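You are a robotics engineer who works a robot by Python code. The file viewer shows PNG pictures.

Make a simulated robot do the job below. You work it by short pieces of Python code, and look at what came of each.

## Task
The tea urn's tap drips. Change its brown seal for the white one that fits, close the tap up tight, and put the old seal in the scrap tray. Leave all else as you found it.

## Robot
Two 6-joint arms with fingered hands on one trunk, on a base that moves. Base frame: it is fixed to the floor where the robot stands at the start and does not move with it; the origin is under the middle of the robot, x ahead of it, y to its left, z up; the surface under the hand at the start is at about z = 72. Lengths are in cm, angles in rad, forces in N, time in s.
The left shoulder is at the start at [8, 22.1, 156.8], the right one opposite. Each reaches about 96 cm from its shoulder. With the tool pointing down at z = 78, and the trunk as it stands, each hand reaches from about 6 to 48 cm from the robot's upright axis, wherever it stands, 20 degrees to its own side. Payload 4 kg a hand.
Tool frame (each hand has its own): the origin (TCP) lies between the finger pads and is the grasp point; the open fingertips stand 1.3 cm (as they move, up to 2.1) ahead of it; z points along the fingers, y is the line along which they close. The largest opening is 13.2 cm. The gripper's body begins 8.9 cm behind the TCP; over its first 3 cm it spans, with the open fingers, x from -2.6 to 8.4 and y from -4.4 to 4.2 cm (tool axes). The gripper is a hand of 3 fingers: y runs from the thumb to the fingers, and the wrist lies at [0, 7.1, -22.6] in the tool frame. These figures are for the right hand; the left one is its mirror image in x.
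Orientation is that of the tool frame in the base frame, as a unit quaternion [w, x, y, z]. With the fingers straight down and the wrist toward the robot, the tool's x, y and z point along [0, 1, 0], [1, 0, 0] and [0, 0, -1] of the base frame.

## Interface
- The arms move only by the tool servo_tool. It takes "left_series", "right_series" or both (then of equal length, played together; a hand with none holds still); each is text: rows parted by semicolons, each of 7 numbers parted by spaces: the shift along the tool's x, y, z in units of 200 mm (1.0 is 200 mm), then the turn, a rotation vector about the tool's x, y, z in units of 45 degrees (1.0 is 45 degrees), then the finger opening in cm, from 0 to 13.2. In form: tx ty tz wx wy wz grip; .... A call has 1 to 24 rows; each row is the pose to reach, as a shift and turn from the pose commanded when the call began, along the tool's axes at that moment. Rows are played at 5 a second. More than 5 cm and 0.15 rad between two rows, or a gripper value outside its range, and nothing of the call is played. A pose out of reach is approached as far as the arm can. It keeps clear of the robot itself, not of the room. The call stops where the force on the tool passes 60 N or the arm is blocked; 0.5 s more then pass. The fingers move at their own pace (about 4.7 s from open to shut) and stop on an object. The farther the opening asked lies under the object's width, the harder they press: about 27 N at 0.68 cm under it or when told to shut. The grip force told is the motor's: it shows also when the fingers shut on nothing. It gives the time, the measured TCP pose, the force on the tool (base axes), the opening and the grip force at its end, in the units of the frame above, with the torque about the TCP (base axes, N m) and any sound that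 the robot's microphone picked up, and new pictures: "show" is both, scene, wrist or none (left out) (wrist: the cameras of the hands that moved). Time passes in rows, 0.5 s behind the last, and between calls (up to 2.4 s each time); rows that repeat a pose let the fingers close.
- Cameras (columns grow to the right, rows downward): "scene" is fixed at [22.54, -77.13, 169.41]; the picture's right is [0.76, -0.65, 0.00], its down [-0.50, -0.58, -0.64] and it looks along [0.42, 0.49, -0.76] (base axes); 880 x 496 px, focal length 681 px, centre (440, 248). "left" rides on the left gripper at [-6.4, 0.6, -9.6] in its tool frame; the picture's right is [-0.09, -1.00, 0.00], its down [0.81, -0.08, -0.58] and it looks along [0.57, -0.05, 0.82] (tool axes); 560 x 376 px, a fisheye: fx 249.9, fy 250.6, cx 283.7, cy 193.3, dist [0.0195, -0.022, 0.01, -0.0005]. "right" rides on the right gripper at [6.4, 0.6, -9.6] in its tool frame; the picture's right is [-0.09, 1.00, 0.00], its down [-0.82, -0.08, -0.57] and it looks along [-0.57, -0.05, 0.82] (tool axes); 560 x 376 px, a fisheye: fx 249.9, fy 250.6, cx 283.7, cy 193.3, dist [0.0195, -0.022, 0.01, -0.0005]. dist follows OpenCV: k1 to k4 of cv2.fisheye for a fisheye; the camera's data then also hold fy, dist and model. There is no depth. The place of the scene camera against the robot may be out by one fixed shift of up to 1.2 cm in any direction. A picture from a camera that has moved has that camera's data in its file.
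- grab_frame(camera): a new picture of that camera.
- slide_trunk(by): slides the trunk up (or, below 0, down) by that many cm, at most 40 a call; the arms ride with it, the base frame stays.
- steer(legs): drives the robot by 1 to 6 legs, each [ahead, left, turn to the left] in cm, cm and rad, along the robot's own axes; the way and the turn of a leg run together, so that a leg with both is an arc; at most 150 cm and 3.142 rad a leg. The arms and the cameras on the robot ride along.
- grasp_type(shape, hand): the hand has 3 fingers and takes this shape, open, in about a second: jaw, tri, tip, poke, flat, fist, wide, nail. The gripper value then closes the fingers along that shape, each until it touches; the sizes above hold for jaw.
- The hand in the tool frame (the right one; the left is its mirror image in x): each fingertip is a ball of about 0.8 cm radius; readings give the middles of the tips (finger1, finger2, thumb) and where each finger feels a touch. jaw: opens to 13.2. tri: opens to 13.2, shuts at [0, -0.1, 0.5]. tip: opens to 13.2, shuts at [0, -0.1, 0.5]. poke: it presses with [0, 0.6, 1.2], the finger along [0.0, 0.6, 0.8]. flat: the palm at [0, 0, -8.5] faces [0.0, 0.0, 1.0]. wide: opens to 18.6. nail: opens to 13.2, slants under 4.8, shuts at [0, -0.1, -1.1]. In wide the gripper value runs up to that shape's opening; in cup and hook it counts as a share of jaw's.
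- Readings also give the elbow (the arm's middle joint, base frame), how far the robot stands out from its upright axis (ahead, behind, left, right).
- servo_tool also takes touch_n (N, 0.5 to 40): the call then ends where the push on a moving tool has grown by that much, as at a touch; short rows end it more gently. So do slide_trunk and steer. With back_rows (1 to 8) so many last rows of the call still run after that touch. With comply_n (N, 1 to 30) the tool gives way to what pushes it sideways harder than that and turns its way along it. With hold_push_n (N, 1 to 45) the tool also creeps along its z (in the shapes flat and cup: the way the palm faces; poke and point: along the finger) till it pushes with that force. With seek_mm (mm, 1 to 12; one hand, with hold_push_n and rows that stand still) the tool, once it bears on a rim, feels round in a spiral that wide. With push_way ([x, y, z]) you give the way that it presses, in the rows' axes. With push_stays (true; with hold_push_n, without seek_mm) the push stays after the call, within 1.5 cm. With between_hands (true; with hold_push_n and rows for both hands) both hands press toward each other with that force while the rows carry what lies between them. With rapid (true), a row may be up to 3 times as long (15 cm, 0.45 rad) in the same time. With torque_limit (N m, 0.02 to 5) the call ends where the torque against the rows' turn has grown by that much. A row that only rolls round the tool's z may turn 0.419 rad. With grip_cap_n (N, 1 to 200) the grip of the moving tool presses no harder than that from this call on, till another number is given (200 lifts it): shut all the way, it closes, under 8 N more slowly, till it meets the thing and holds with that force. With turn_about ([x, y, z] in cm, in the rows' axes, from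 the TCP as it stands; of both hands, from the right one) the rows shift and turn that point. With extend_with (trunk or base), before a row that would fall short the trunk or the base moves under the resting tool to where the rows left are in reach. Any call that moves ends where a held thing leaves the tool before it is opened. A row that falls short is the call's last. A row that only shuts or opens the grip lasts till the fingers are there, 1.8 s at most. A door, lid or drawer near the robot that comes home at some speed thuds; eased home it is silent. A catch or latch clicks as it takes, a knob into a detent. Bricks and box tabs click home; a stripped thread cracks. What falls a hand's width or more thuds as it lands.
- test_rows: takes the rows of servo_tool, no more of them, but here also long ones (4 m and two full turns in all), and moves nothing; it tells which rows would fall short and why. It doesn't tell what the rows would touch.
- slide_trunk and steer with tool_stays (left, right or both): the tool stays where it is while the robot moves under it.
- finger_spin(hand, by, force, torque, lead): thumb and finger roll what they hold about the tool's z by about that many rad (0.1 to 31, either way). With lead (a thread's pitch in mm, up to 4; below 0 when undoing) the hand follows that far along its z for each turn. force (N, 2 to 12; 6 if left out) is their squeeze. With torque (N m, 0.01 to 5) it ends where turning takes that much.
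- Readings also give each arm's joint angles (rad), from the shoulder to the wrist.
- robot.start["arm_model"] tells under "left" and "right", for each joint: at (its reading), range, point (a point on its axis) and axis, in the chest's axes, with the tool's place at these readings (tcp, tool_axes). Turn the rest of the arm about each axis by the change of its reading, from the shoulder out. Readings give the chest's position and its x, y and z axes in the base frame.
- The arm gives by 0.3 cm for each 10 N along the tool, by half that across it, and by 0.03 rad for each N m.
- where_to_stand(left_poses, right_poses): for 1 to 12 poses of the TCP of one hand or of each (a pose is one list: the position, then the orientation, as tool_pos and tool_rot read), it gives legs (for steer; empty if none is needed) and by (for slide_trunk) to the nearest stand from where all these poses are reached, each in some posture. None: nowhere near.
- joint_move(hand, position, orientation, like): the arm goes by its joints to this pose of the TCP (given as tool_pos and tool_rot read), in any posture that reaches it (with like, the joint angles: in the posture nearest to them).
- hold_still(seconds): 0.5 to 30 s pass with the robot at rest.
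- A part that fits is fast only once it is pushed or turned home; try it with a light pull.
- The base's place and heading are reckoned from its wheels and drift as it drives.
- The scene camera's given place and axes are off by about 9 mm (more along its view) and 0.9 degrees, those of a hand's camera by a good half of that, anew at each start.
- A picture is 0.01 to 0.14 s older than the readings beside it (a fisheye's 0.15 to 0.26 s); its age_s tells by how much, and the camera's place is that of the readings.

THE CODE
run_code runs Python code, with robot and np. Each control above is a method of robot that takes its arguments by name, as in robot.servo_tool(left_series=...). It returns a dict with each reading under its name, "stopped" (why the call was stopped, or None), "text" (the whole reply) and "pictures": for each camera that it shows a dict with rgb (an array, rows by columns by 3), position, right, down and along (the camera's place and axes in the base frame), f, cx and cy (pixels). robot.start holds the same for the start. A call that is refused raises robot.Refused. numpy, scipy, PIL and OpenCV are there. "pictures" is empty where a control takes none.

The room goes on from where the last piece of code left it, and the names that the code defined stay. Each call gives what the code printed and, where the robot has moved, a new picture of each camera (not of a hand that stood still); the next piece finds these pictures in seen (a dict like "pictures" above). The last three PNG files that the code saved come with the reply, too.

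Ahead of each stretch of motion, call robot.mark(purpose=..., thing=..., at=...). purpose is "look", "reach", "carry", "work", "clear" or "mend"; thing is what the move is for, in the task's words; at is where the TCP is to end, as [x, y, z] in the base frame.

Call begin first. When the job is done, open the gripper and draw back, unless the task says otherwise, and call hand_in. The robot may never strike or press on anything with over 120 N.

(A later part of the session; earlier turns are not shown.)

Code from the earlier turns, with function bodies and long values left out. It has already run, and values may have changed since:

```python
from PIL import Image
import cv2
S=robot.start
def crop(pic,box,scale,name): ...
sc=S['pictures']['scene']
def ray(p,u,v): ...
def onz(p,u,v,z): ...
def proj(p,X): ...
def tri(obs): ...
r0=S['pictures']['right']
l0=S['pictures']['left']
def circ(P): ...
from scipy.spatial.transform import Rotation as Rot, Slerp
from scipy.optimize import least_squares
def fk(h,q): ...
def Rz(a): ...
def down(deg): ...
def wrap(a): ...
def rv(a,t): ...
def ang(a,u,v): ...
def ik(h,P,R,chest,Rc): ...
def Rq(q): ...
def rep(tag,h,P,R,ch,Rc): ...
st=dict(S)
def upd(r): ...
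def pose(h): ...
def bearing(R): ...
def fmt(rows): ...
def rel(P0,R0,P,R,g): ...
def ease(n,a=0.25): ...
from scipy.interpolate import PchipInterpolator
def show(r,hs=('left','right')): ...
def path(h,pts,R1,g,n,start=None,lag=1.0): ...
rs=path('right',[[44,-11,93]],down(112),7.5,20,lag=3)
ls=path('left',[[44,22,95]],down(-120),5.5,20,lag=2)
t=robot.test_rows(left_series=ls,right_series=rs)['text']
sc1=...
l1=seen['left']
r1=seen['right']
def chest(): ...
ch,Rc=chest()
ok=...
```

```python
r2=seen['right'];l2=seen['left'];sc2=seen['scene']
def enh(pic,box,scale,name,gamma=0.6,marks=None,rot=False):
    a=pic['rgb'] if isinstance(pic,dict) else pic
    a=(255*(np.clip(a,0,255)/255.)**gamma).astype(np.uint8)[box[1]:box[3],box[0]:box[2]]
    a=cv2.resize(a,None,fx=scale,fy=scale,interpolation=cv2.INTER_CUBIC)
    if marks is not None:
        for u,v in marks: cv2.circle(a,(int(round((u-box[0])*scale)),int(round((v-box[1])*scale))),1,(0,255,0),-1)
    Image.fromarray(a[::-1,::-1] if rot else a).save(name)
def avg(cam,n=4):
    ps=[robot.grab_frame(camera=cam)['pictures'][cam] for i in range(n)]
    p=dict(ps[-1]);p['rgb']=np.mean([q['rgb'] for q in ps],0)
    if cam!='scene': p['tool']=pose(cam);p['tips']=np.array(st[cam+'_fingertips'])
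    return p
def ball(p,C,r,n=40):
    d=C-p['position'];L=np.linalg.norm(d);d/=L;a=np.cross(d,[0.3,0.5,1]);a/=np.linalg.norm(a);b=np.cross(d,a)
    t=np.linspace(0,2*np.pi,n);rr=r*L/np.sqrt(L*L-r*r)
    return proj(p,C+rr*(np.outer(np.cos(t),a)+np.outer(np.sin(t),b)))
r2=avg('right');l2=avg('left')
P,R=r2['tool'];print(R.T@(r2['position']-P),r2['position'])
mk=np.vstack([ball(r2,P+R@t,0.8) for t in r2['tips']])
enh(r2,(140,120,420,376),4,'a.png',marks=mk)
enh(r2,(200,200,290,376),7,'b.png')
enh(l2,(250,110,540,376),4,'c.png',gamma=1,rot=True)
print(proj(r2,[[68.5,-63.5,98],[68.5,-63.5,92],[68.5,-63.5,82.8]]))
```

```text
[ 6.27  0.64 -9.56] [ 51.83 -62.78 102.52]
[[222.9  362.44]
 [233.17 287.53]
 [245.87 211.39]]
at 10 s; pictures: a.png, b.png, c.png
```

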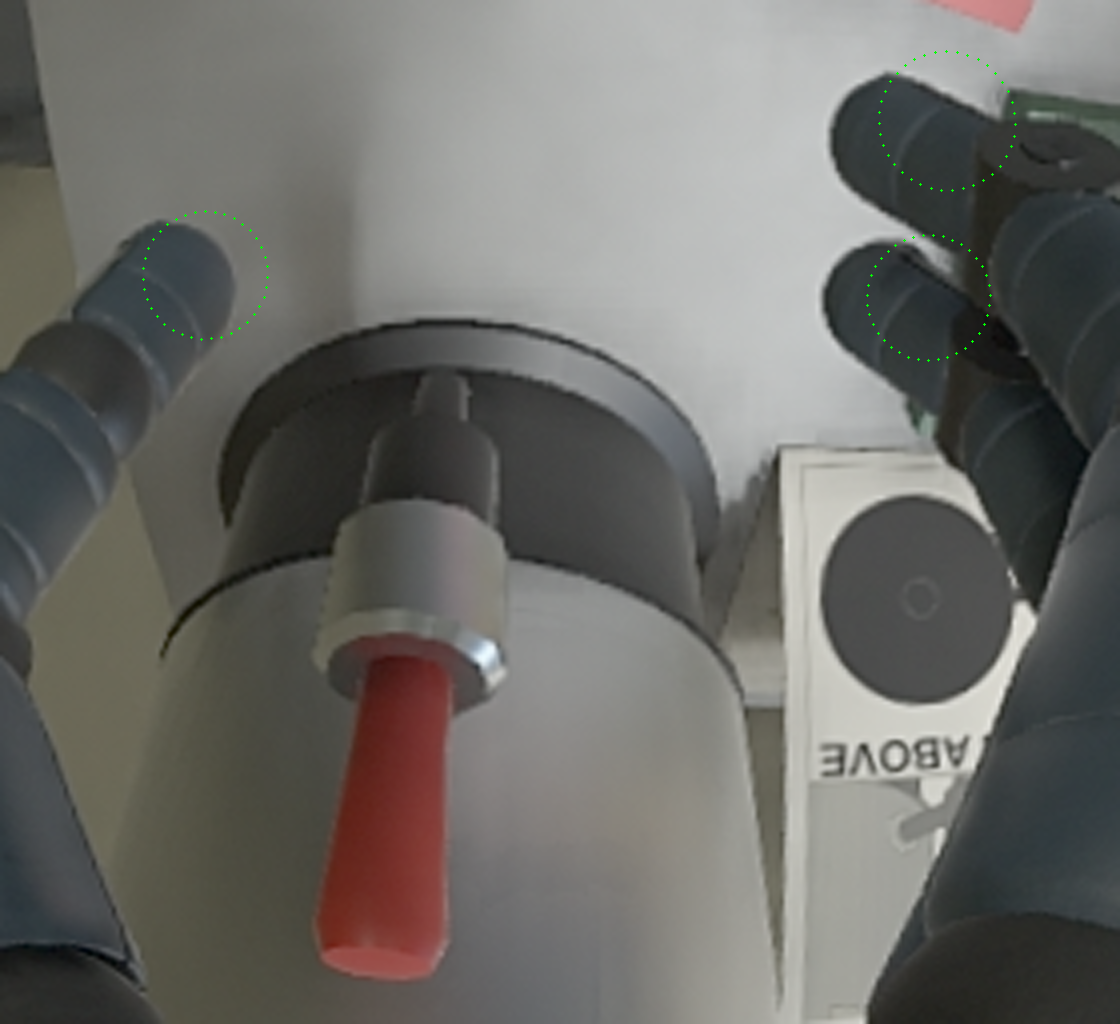

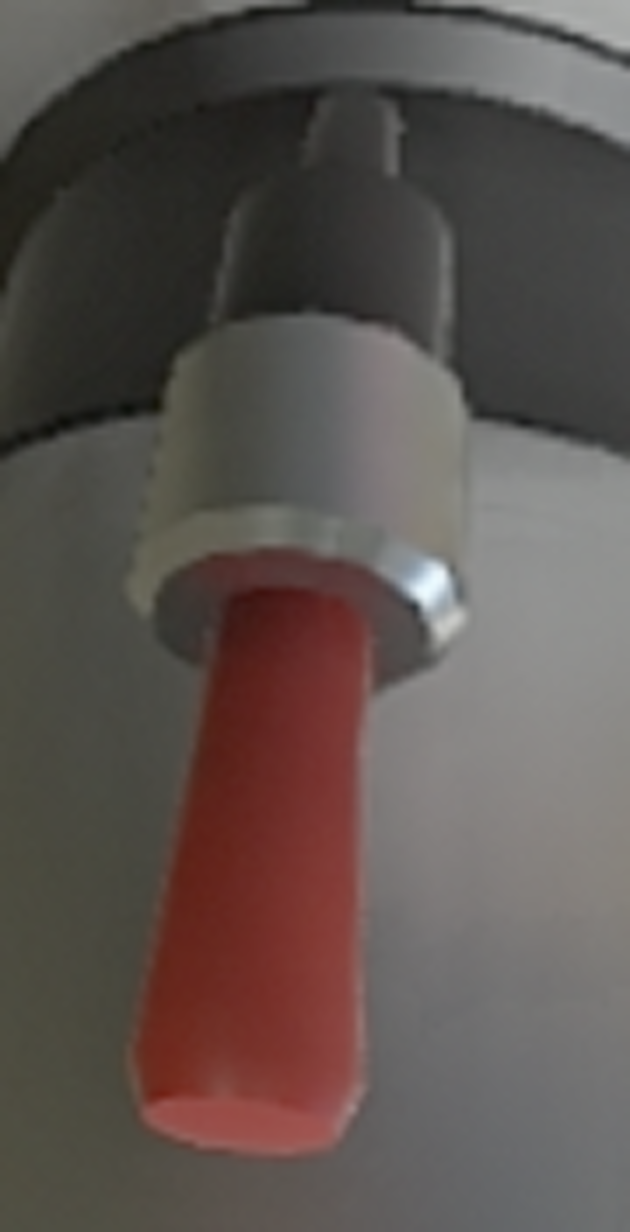

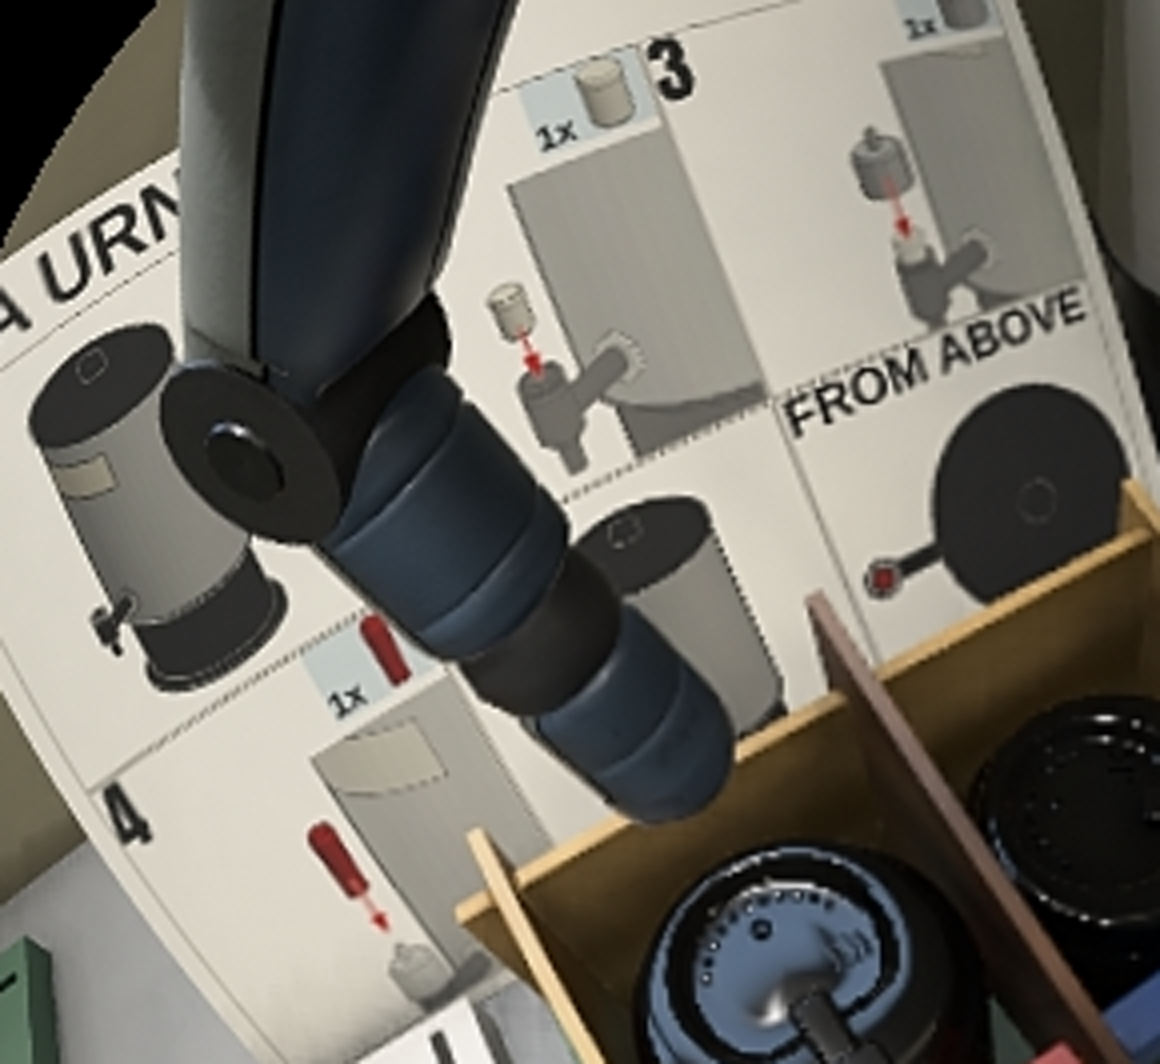

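```python
r0['tool']=(np.array(S['right_tool_pos']),Rq(S['right_tool_rot']));r0['tips']=np.array(S['right_fingertips'])
l0['tool']=(np.array(S['left_tool_pos']),Rq(S['left_tool_rot']));l0['tips']=np.array(S['left_fingertips'])
for p in (r0,r2,l0,l2):
    P,R=p['tool'];print(R.T@(p['position']-P),np.round(R.T@np.c_[p['right'],p['down'],p['along']],4).T.tolist())
def tipmarks(p):
    P,R=p['tool'];print(proj(p,[P+R@t for t in p['tips']]).tolist());return np.vstack([ball(p,P+R@t,0.8) for t in p['tips']])
enh(l2,(170,115,420,235),5,'a.png',marks=tipmarks(l2))
enh(l0,(90,115,490,235),3.5,'b.png',marks=tipmarks(l0))
enh(r0,(90,115,490,235),3.5,'c.png',marks=tipmarks(r0))
```

```text
[ 6.43  0.55 -9.52] [[-0.0902, 0.9959, -0.0002], [-0.8148, -0.074, -0.5749], [-0.5727, -0.0518, 0.8181]]
[ 6.27  0.64 -9.56] [[-0.089, 0.996, 0.0005], [-0.8127, -0.0723, -0.578], [-0.5758, -0.052, 0.816]]
[-6.18  0.5  -9.71] [[-0.0905, -0.9959, 0.0008], [0.8144, -0.0745, -0.5756], [0.5733, -0.0515, 0.8177]]
[-6.42  0.57 -9.64] [[-0.0914, -0.9958, -0.0019], [0.8157, -0.0739, -0.5736], [0.5711, -0.0539, 0.8191]]
[[211.9498803500867, 154.8759470196997], [213.15013306858697, 196.41931050867092], [356.6043462378656, 188.38210966250782]]
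[[138.09656480044615, 145.4873407514565], [144.51877742368788, 186.0924447671385], [422.5078144473877, 189.24890127460208]]
[[430.3665685340915, 151.49434998803895], [420.2481392042878, 191.99496221137403], [146.44007279449517, 196.40511475287002]]
at 10 s; pictures: a.png, b.png, c.png
```

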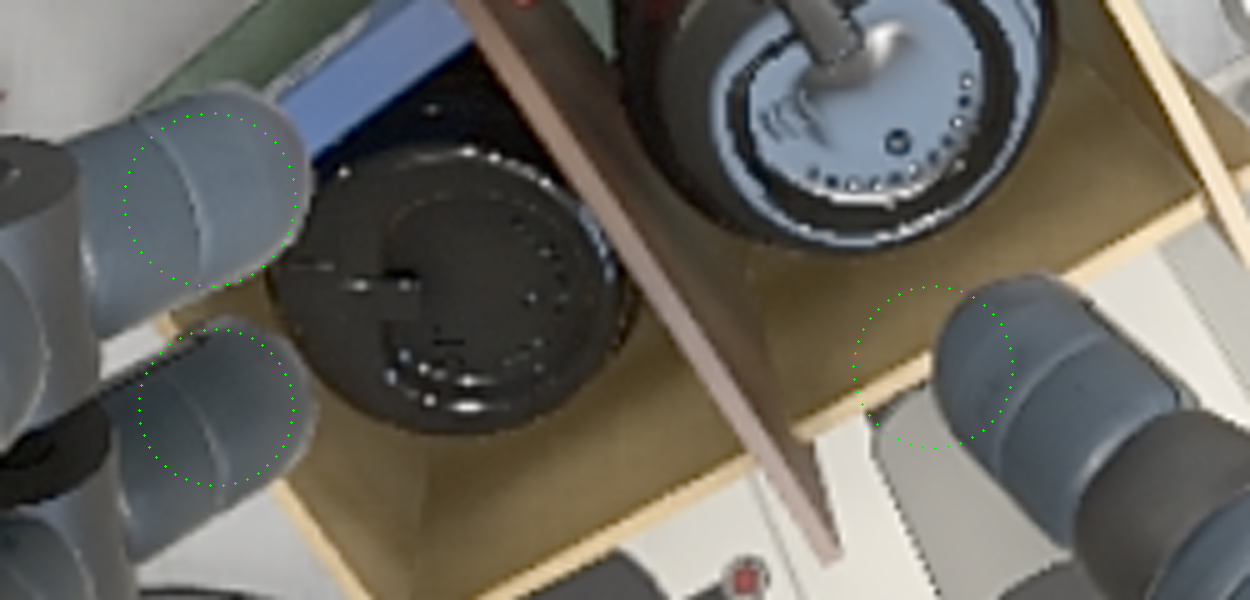

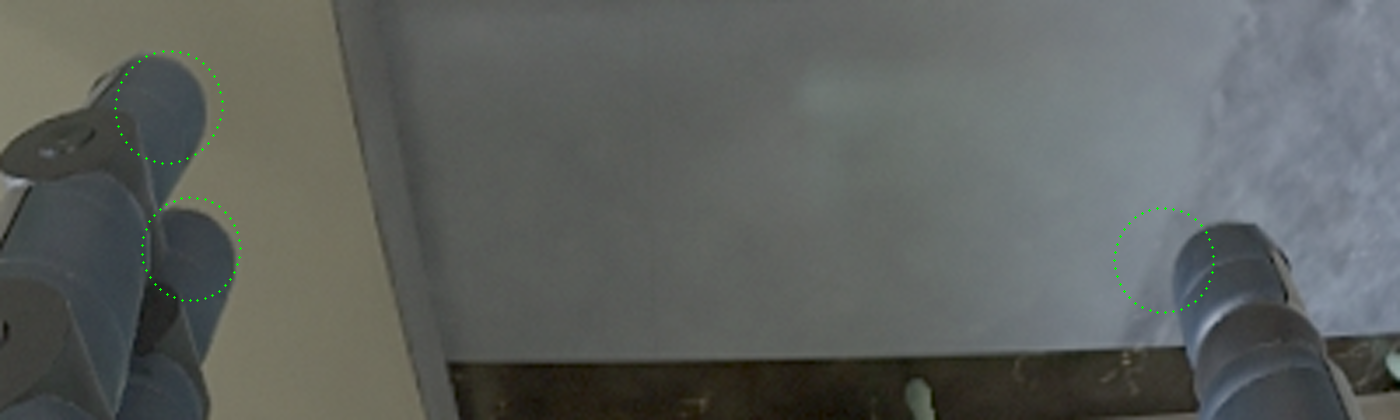

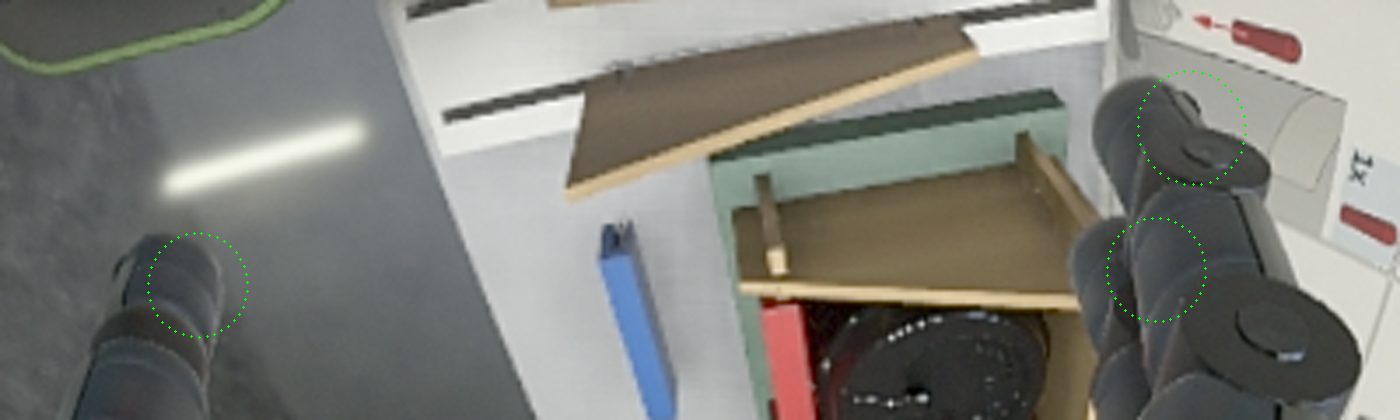

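```python
NOM={'right':(np.array([6.4,0.6,-9.6]),Rot.from_matrix(np.array([[-0.0903,0.9959,0],[-0.8144,-0.0738,-0.5755],[-0.5732,-0.052,0.8177]]).T).as_matrix()),
     'left':(np.array([-6.4,0.6,-9.6]),Rot.from_matrix(np.array([[-0.0903,-0.9959,0],[0.8144,-0.0738,-0.5755],[0.5732,-0.052,0.8177]]).T).as_matrix())}
CAL={'right':np.zeros(6),'left':np.zeros(6)}
def cam(h,tool=None,c=None,rgb=None):
    c=CAL[h] if c is None else c
    P,R=(np.zeros(3),np.eye(3)) if tool is None else tool
    M=R@Rot.from_rotvec(c[3:]).as_matrix()@NOM[h][1]
    d={k:r0[k] for k in ('f','fy','cx','cy','dist','model')}
    d.update(position=P+R@(NOM[h][0]+c[:3]),right=M[:,0],down=M[:,1],along=M[:,2],rgb=rgb,tool=(P,R));return d
def nomtips(h,w):
    s=1 if h=='right' else -1
    return np.array([[1.2*s,w/2+.76,.5],[-1.2*s,w/2+.76,.5],[0,-w/2-.89,.38]])
TO={'right':[(7.47,[(364.5,155.3),(361,195.5),(183,190.75)]),(13.19,[(417.1,153.6),(409.4,191.9),(139.4,196.4)])],
    'left':[(5.5,[(213.6,150.6),(216.6,195.4),(374,187.4)]),(13.19,[(132.9,147.6),(142.6,190.1),(439.7,194.7)])]}
def tipres(h,c): return np.r_[np.concatenate([(proj(cam(h,c=c),nomtips(h,w))-np.array(o)).ravel() for w,o in TO[h]]),c[:3]/0.5,c[3:]/0.006]
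for h in CAL:
    s=least_squares(lambda c:tipres(h,c),np.zeros(6));CAL[h]=s.x;print(h,s.x[:3],np.degrees(s.x[3:]),s.fun)
R2=cam('right',r2['tool'],rgb=r2['rgb'])
for n,a,b in [('lever',(660,376.5),(200+240/7,200+1125/7)),('bonnet top',(648.3,399.5),(200+298/7,200+618/7)),('spout',(636,431),(200+355/7,200+112/7))]:
    print(n,tri([(sc,*a),(R2,*b)]))
print('urn',circ([onz(R2,140+u/4,120+v/4,72.5) for u,v in [(220,480),(250,410),(330,345),(450,320),(570,343),(660,400),(718,510)]]))
print('sheet',onz(R2,140+780/4,120+447/4,72),onz(sc,594,360,72))
```

```text
right [ 0.13  0.55 -0.12] [-0.13 -0.04 -0.12] [-0.19 -0.42 -0.62  0.81  0.45  0.96  0.54 -0.96  0.04  0.41  0.09 -0.81
  0.25  1.09 -0.24 -0.37 -0.13 -0.35]
left [0.69 0.4  0.94] [0.03 0.1  0.05] [-0.5  -1.09 -0.3   1.19 -0.17  0.74  0.41 -0.84  0.83  0.62 -0.23 -0.5
  1.38  0.79  1.88  0.1   0.29  0.14]
lever (array([ 68.97, -62.81,  97.51]), [0.47, 0.47])
bonnet top (array([ 69.38, -62.72,  91.07]), [0.42, 0.42])
spout (array([ 70.89, -62.78,  79.94]), [0.36, 0.36])
urn (array([ 85.63, -60.59]), np.float64(11.256046174684945), np.float64(0.2275817013016912))
sheet [ 78.99 -47.88  72.  ] [ 79.55 -49.41  72.  ]
at 10 s; pictures: none, as the robot has not moved
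```

```python
def onx(p,u,v,x):
    o,d=ray(p,u,v);return o+d*(x-o[0])/d[0]
for b in [(200+240/7,200+1125/7),(200+298/7,200+618/7),(200+355/7,200+112/7)]: print(onx(R2,*b,68.8))
print('bonnet bottom',onx(R2,200+305/7,200+315/7,66.9),'shoulder',onx(R2,200+290/7,200+505/7,66.9))
robot.mark(purpose='reach',thing="tap's bonnet",at=[68.8,-62.3,90.7])
rs=path('right',[[68.0,-62.3,92.3]],down(100),6.0,9)
show(upd(robot.servo_tool(right_series=rs,touch_n=None) if False else robot.servo_tool(right_series=rs)),['right'])
def look(h,n=4):
    p=avg(h,n);c=cam(h,p['tool'],rgb=p['rgb']);c['raw']=p;return c
R3=look('right')
enh(R3,(160,110,400,376),4,'a.png')
```

```text
[ 68.8  -62.35  97.68]
[ 68.8  -62.32  91.6 ]
[ 68.8  -62.46  82.65]
bonnet bottom [ 66.9  -62.69  88.61] shoulder [ 66.9  -62.56  91.39]
t 12.5 stopped None
right [ 68.1  -61.97  92.22] bear 100.4 z [-0.002, -0.002, -1.0] F [-0.3, 0.5, 0.4] M [-0.01, 0.01, 0.0] w 5.95 gf 0.0 [[1.26, 3.7, 0.4], [-1.17, 3.66, 0.44], [-0.06, -3.92, 0.37]] q [-0.396, 0.257, 0.0, 1.581, -0.728, -1.847, -1.662]
right joints allow a turn about the tool's z of [0.175, -1.396]
at 13 s; pictures: scene, right, a.png
```

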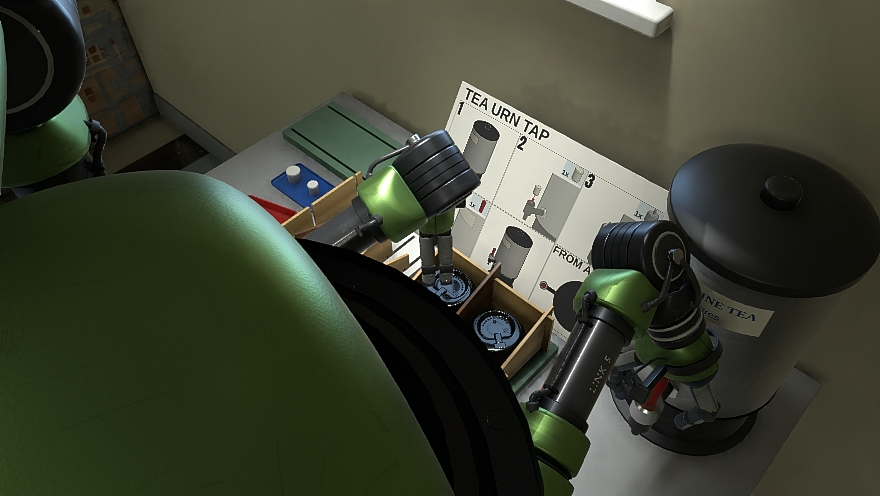

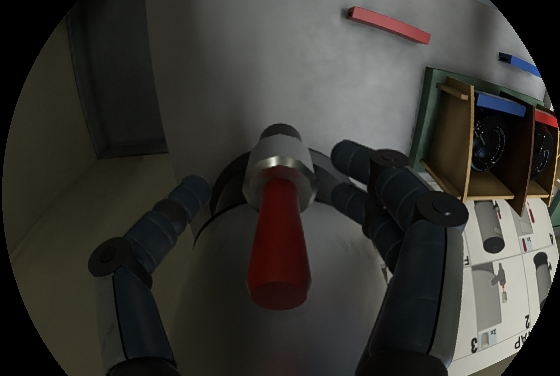

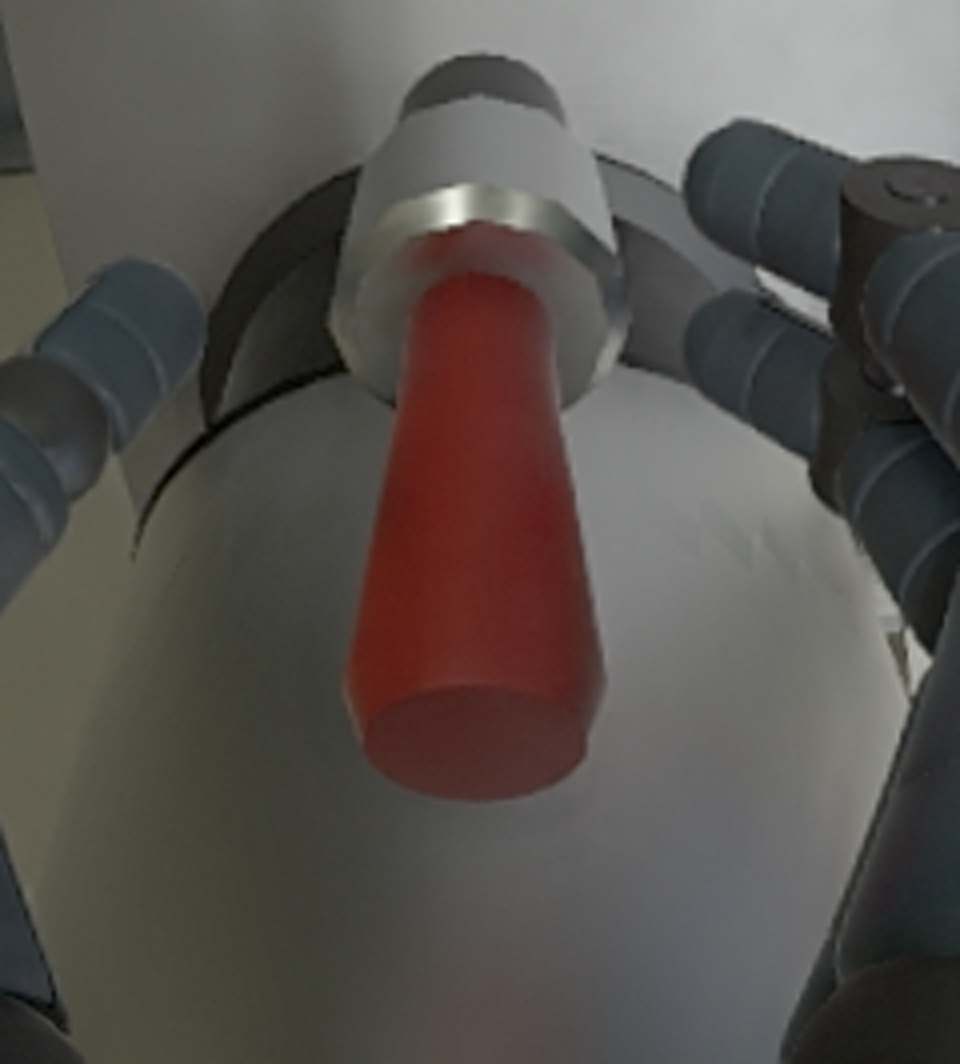

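```python
q3=lambda u,v:(160+u/4,110+v/4);q2=lambda u,v:(200+u/7,200+v/7)
print('lever',tri([(R2,*q2(240,1125)),(R3,*q3(475,744))]))
print('btop',tri([(R2,*q2(298,618)),(R3,*q3(481,322))]))
print('bbot front',tri([(R2,*q2(305,315)),(R3,*q3(480,97))]))
print('shoulder front',tri([(R2,*q2(290,505)),(R3,*q3(480,184))]))
def angw(p,a,b): return np.arccos(ray(p,*a)[1]@ray(p,*b)[1])
X=tri([(R2,*q2(298,618)),(R3,*q3(481,322))])[0]
for p,a,b in [(R3,q3(331,315),q3(630,315)),(R2,q2(128,583),q2(470,620))]:
    print('dia',2*np.sin(angw(p,a,b)/2)*np.linalg.norm(X-[0,0,.3]-p['position']))
P,R=R3['tool'];print(R.T@(R3['raw']['position']-P))
sc3=avg('scene');enh(sc3,(570,200,760,450),4,'a.png')
print(st['text'])
```

```text
lever (array([ 67.54, -61.96,  98.13]), [0.4, 0.4])
btop (array([ 68.26, -61.92,  91.99]), [0.4, 0.4])
bbot front (array([ 66.59, -62.2 ,  88.94]), [0.48, 0.48])
shoulder front (array([ 66.59, -62.12,  91.66]), [0.43, 0.43])
dia 3.662908843159341
dia 3.8374352298421055
[ 6.24  0.63 -9.65]
clock: 12.5
left_tool_pos: [61.49, -28.4, 95.19]
left_tool_rot: [-0.001, 0.952, -0.307, 0.001]
left_wrist_force: [0.2, -0.4, -0.8]
left_moment: [-0.01, -0.02, -0.02]
left_gripper_width: 5.51
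left_grip_force: 0.0
left_shape: jaw
left_fingertips: [[-1.18, 3.41, 0.54], [1.17, 3.49, 0.5], [-0.05, -3.67, 0.39]]
left_joint angles: [-0.195, -0.108, 0.0, 2.103, -0.663, -1.693, -2.087]
left_elbow: [25.69, -24.97, 107.3]
right_tool_pos: [68.1, -61.97, 92.22]
right_tool_rot: [-0.001, -0.091, 0.996, -0.001]
right_wrist_force: [-0.3, 0.5, 0.4]
right_moment: [-0.01, 0.01, 0.0]
right_gripper_width: 5.95
right_grip_force: 0.0
right_shape: jaw
right_fingertips: [[1.26, 3.7, 0.4], [-1.17, 3.66, 0.44], [-0.06, -3.92, 0.37]]
right_joint angles: [-0.396, 0.257, 0.0, 1.581, -0.728, -1.847, -1.662]
right_elbow: [34.2, -65.22, 109.79]
right joints allow a turn about the tool's z of: [0.175, -1.396]
trunk travel left (down, up): [-70.2, 13.8]
robot x, y, heading: [15.82, -45.7, -0.101]
stands out: [57.5, 29.0, 30.6, 31.4]
chest position: [15.91, -45.84, 144.99]
chest axes: [[0.9949, -0.1009, -0.002], [0.1009, 0.9949, -0.0004], [0.002, 0.0002, 1.0]]
at 13 s; pictures: a.png
```

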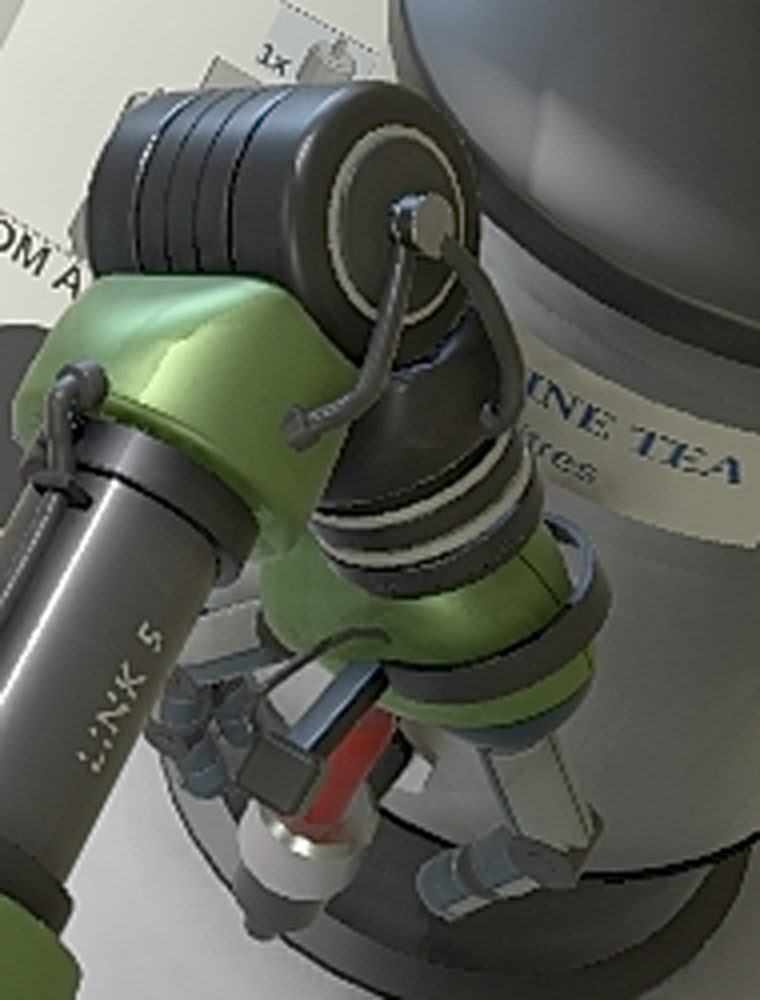

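```python
def ring(C,r,n=36):
    t=np.linspace(0,2*np.pi,n,endpoint=False);return np.array(C)+np.c_[r*np.cos(t),r*np.sin(t),0*t]
for D in (3.8,3.95):
    L=D/2/np.sin(angw(R3,q3(331,315),q3(630,315))/2)
    o,d=ray(R3,*q3(481,322));X=o+d*(L-0.22);print(D,X,'lever',onx(R3,*q3(475,744),X[0]),'bottom',onx(R3,*q3(480,97),X[0]-D/2*.98),'shoulder',onx(R3,*q3(480,184),X[0]-D/2*.98))
Xs=onz(sc,648.3,399.7,91.3);print(Xs)
enh(sc,(615,360,685,440),12,'a.png',marks=np.vstack([proj(sc,ring(Xs-[0,0,.3],1.95)),proj(sc,ring(Xs-[0,0,3.2],1.95)),proj(sc,ring(Xs+[0,0,6.1],1.0))]))
enh(R3,(220,110,340,320),5,'b.png',marks=np.vstack([proj(R3,ring(X-[0,0,.3],1.97)),proj(R3,ring(X,1.62)),proj(R3,ring(X-[0,0,3.2],1.97)),proj(R3,ring(X+[0,0,6.1],0.95))]))
```

```text
3.8 [ 68.56 -61.51  91.61] lever [ 68.56 -61.5   97.61] bottom [ 66.7  -61.72  88.77] shoulder [ 66.7  -61.68  91.51]
3.95 [ 68.85 -61.49  91.2 ] lever [ 68.85 -61.48  97.43] bottom [ 66.91 -61.71  88.24] shoulder [ 66.91 -61.67  91.09]
[ 69.08 -63.19  91.3 ]
at 13 s; pictures: a.png, b.png
```

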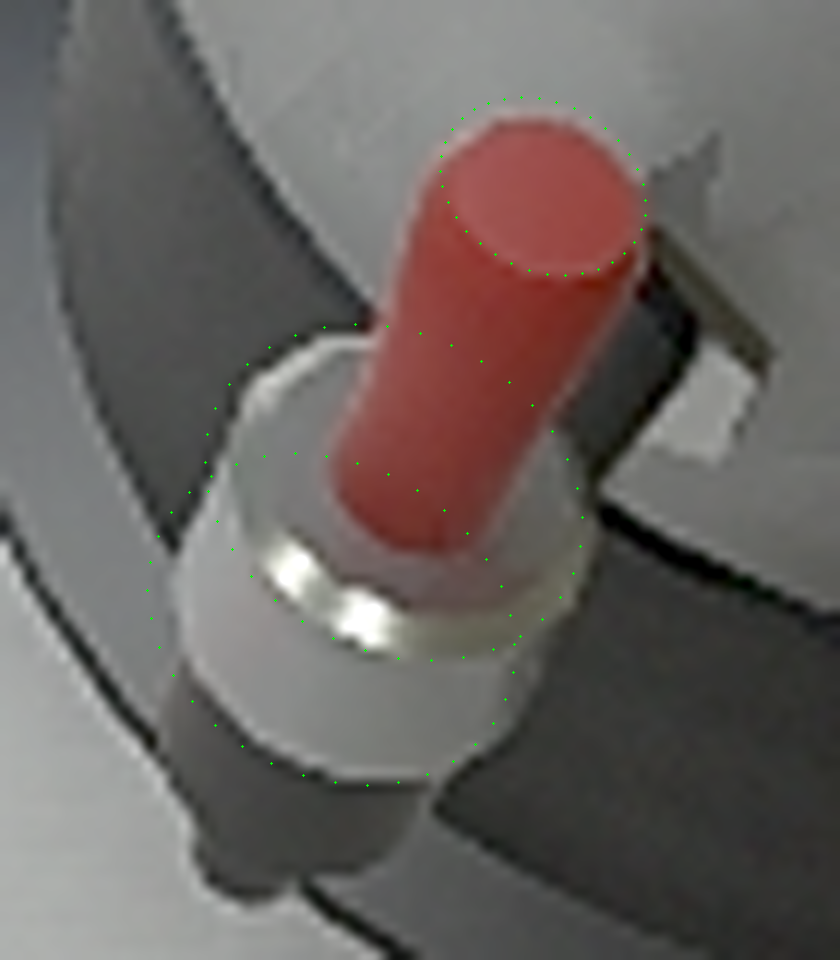

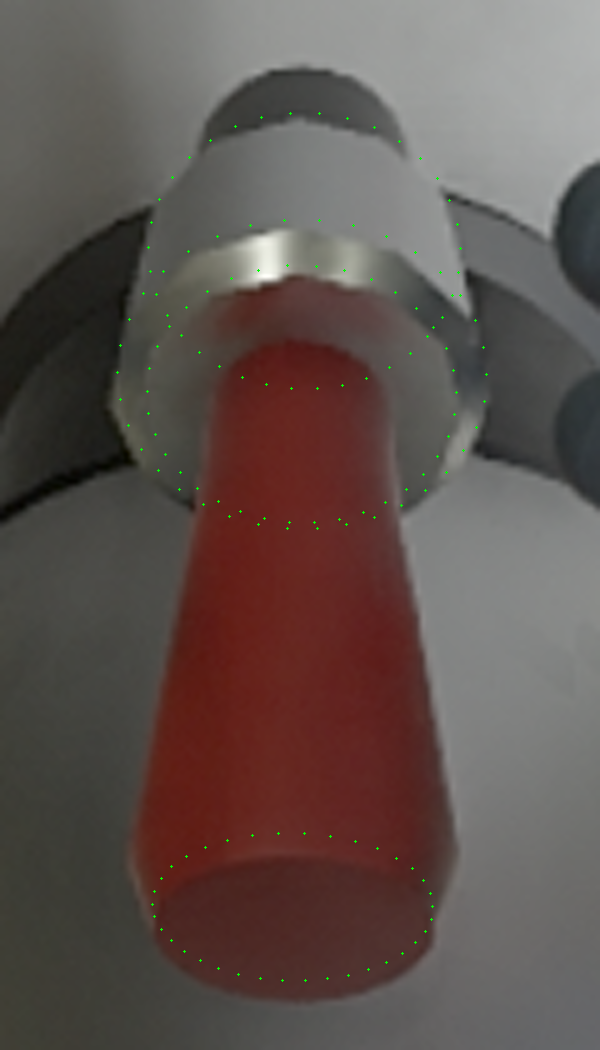

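```python
def rows_of(s): return [[float(x) for x in r.split()] for r in s.split(';')]
def addgrip(s,g,n):
    r=rows_of(s);return fmt(r+[r[-1][:6]+[g]]*n)
robot.mark(purpose='reach',thing="tap's bonnet",at=[68.6,-61.6,90.6])
rs=addgrip(path('right',[[68.6,-61.6,90.6]],down(94),5.0,4),5.0,1)
rs=addgrip(rs,2.6,4)
r=upd(robot.servo_tool(right_series=rs));show(r,['right'])
R4=look('right');enh(R4,(180,110,380,376),4,'a.png')
```

```text
t 15.3 stopped None
right [ 68.68 -61.6   90.65] bear 93.9 z [0.002, 0.0, -1.0] F [0.7, 0.8, 1.1] M [0.01, 0.0, 0.04] w 3.27 gf 18.8 [[1.17, 2.6, 0.5], [-1.19, 2.1, 0.41], [0.08, -2.2, 0.29]] q [-0.396, 0.286, 0.0, 1.491, -0.716, -1.868, -1.527]
left_mean force [0.05, 0.01, -0.04]
right_mean force [0.24, 0.78, -0.08]
right_touch [[1.06, 2.12, 0.5], [-0.75, 1.54, 0.38], [0.21, -1.53, 0.33]]
right joints allow a turn about the tool's z of [0.175, -1.396]
at 15 s; pictures: scene, right, a.png
```

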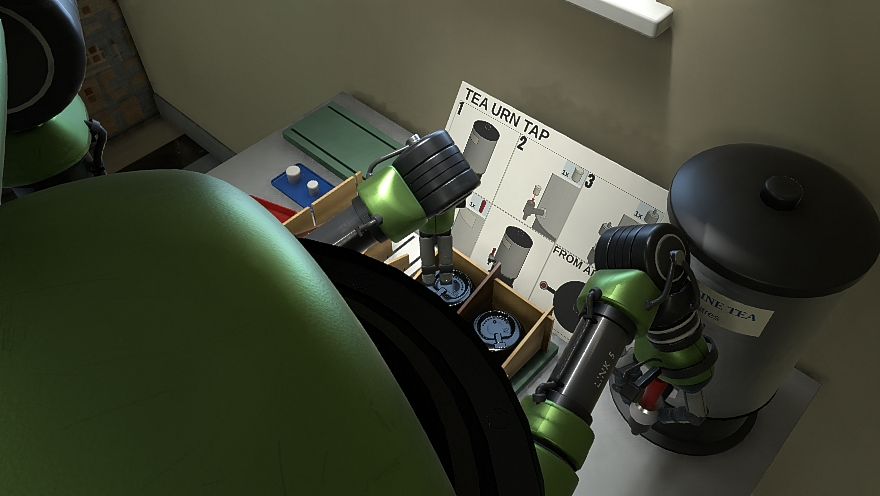

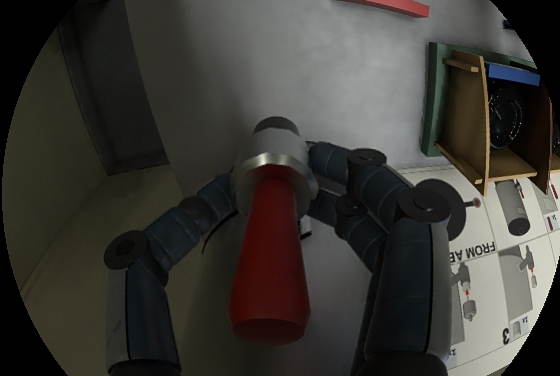

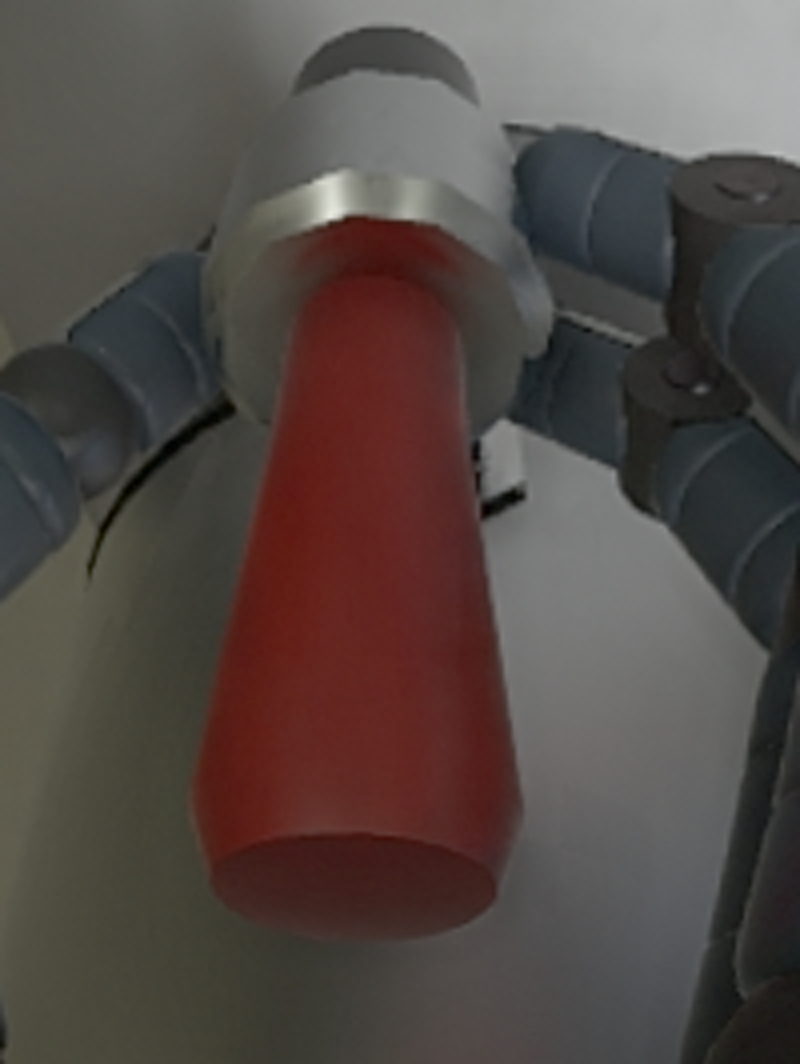

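```python
def tipcentre(h):
    c,r,_=circ(np.array(st[h+'_fingertips']));return c,r
c,rr=tipcentre('right');P,R=pose('right');AX=P+R@np.r_[c,0];print(c,rr,AX)
def turnrows(deg,dz,g,n):  # deg: anticlockwise from above, dz: up
    return [[0,0,-dz*s/20,0,0,-deg*s/45,g] for s in ease(n,0.2)]
robot.mark(purpose='work',thing="tap's bonnet (unscrew)",at=[68.3,-61.4,90.7])
r=upd(robot.servo_tool(right_series=fmt([[0]*6+[0]]+turnrows(80,0.06,0,10)),turn_about=[0.43,0.22,0],torque_limit=1.2));show(r,['right'])
print(r['text'])
R5=look('right');enh(R5,(180,110,380,376),4,'a.png')
```

```text
[0.44 0.24] 2.468686838376939 [ 68.23 -61.39  90.65]
t 18.1 stopped None
right [ 68.46 -60.95  90.57] bear 173.7 z [0.0, 0.006, -1.0] F [1.3, 6.3, -1.2] M [0.02, 0.05, -0.03] w 3.23 gf 27.0 [[1.17, 2.6, 0.5], [-1.2, 2.04, 0.38], [0.01, -2.11, 0.25]] q [-0.307, 0.073, 0.0, 1.768, -0.215, -1.173, -2.806]
right_touch [[0.97, 2.1, 0.45], [-0.84, 1.63, 0.39], [0.17, -1.5, 0.17]]
right joints allow a turn about the tool's z of [1.571, -0.175]
clock: 18.1
left_tool_pos: [61.43, -28.33, 95.22]
left_tool_rot: [-0.001, 0.952, -0.307, 0.0]
left_wrist_force: [0.3, -0.1, 0.1]
left_moment: [-0.03, 0.0, 0.0]
left_gripper_width: 5.51
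left_grip_force: 0.2
left_shape: jaw
left_fingertips: [[-1.18, 3.41, 0.54], [1.17, 3.49, 0.5], [-0.05, -3.67, 0.39]]
left_joint angles: [-0.194, -0.108, 0.0, 2.103, -0.663, -1.693, -2.087]
left_elbow: [25.69, -24.97, 107.3]
right_tool_pos: [68.46, -60.95, 90.57]
right_tool_rot: [0.002, -0.667, 0.745, 0.002]
right_wrist_force: [1.3, 6.3, -1.2]
right_moment: [0.02, 0.05, -0.03]
right_gripper_width: 3.23
right_grip_force: 27.0
right_shape: jaw
right_fingertips: [[1.17, 2.6, 0.5], [-1.2, 2.04, 0.38], [0.01, -2.11, 0.25]]
right_touch: [[0.97, 2.1, 0.45], [-0.84, 1.63, 0.39], [0.17, -1.5, 0.17]]
right_joint angles: [-0.307, 0.073, 0.0, 1.768, -0.215, -1.173, -2.806]
right_elbow: [27.95, -67.17, 107.73]
right joints allow a turn about the tool's z of: [1.571, -0.175]
trunk travel left (down, up): [-70.2, 13.8]
robot x, y, heading: [15.82, -45.69, -0.101]
stands out: [60.5, 29.0, 30.7, 30.9]
chest position: [16.04, -45.77, 144.83]
chest axes: [[0.9949, -0.1007, -0.0023], [0.1007, 0.9949, -0.001], [0.0024, 0.0008, 1.0]]
at 18 s; pictures: scene, right, a.png
```

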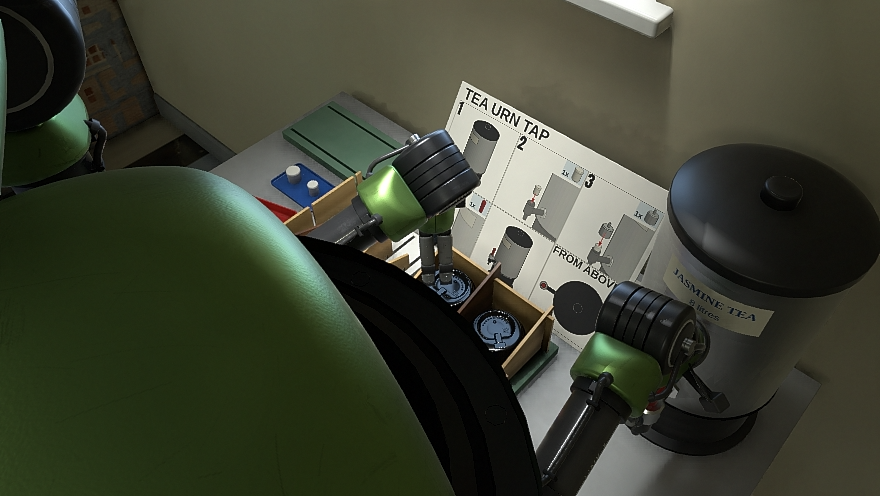

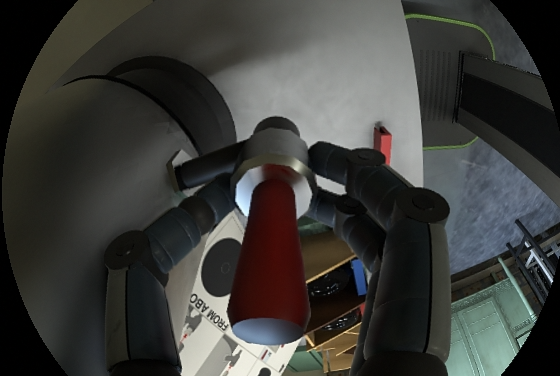

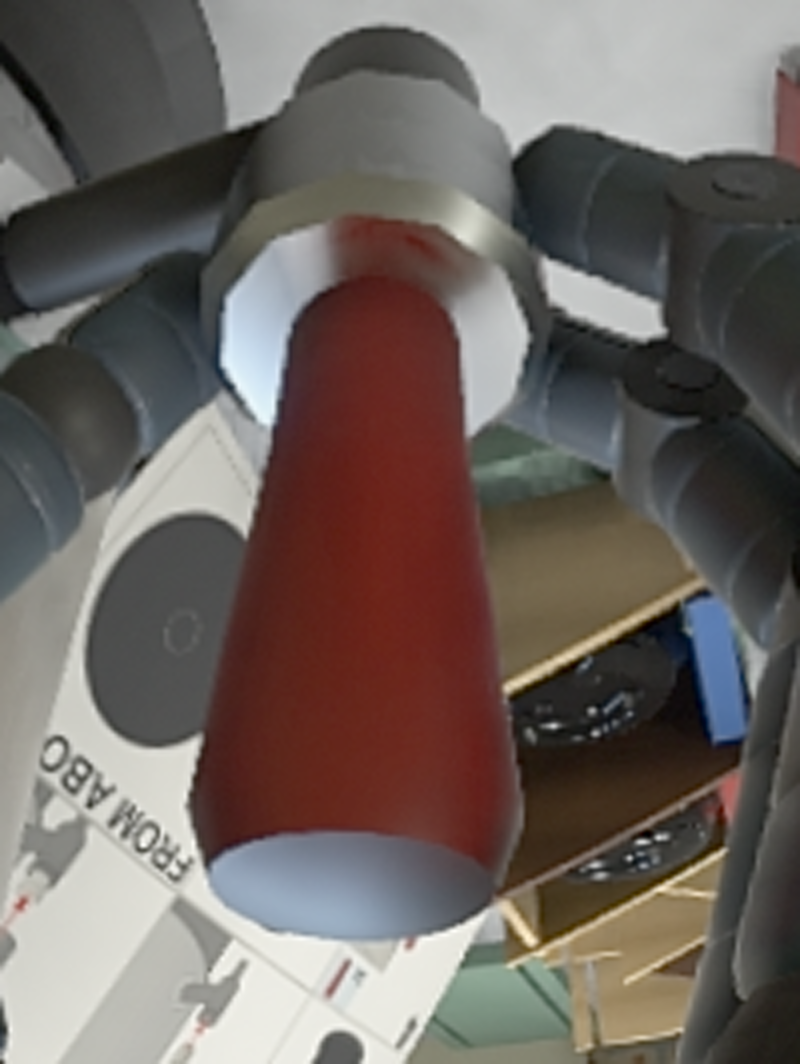

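```python
def stroke(deg,shift,g,n=11,pre=None,post=None,about=(0.03,0.2,0),h='right',**kw):
    P,R=pose(h);sh=R.T@np.array(shift,float)/20
    rows=[list(sh*s)+[0,0,-deg*s/45,g] for s in ease(n,0.12)]
    if pre is not None: rows=[[0]*6+[pre]]+rows
    if post is not None: rows+= [rows[-1][:6]+[x] for x in post]
    r=upd(robot.servo_tool(**{h+'_series':fmt(rows)},turn_about=list(about),**kw));show(r,[h])
    c,rr=tipcentre(h);P,R=pose(h);print('centre',c,round(rr,2),P+R@np.r_[c,0]);return r
P,R=pose('right')
r=stroke(-80,R@[0.40,0.03,0]+[0,0,0.1],5.0,pre=5.0,post=[0])
R6=look('right')
r=stroke(80,[0,0.08,0.22],0,post=[0,0],torque_limit=1.0)
R7=look('right');enh(R6,(180,110,380,376),3,'a.png');enh(R7,(180,110,380,376),3,'b.png')
```

```text
t 24.4 stopped None
right [ 68.17 -61.57  90.82] bear 94.1 z [0.008, 0.0, -1.0] F [0.4, 1.1, 0.0] M [0.11, 0.01, 0.05] w 3.1 gf 27.4 [[1.18, 2.46, 0.47], [-1.23, 2.3, 0.46], [0.01, -2.21, 0.29]] q [-0.398, 0.274, 0.0, 1.515, -0.717, -1.876, -1.538]
right_touch [[0.87, 2.05, 0.58], [-0.95, 1.95, 0.53], [0.05, -1.61, 0.28]]
right joints allow a turn about the tool's z of [0.175, -1.396]
centre [0.12 0.24] 2.46 [ 68.04 -61.33  90.82]
t 27.3 stopped None
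right [ 68.41 -61.33  90.98] bear 173.8 z [0.003, -0.0, -1.0] F [-0.1, 2.7, -2.4] M [0.0, 0.12, 0.01] w 3.12 gf 27.0 [[1.11, 2.38, 0.51], [-1.23, 2.3, 0.46], [0.01, -2.21, 0.29]] q [-0.302, 0.073, 0.0, 1.777, -0.213, -1.18, -2.817]
left_mean force [0.06, 0.26, -0.17]
right_mean force [-0.03, 2.59, -2.18]
right_touch [[0.94, 2.0, 0.48], [-0.96, 1.94, 0.46], [0.03, -1.61, 0.32]]
right joints allow a turn about the tool's z of [1.571, 0.0]
centre [0.01 0.22] 2.43 [ 68.19 -61.32  90.98]
at 27 s; pictures: scene, right, a.png, b.png
```

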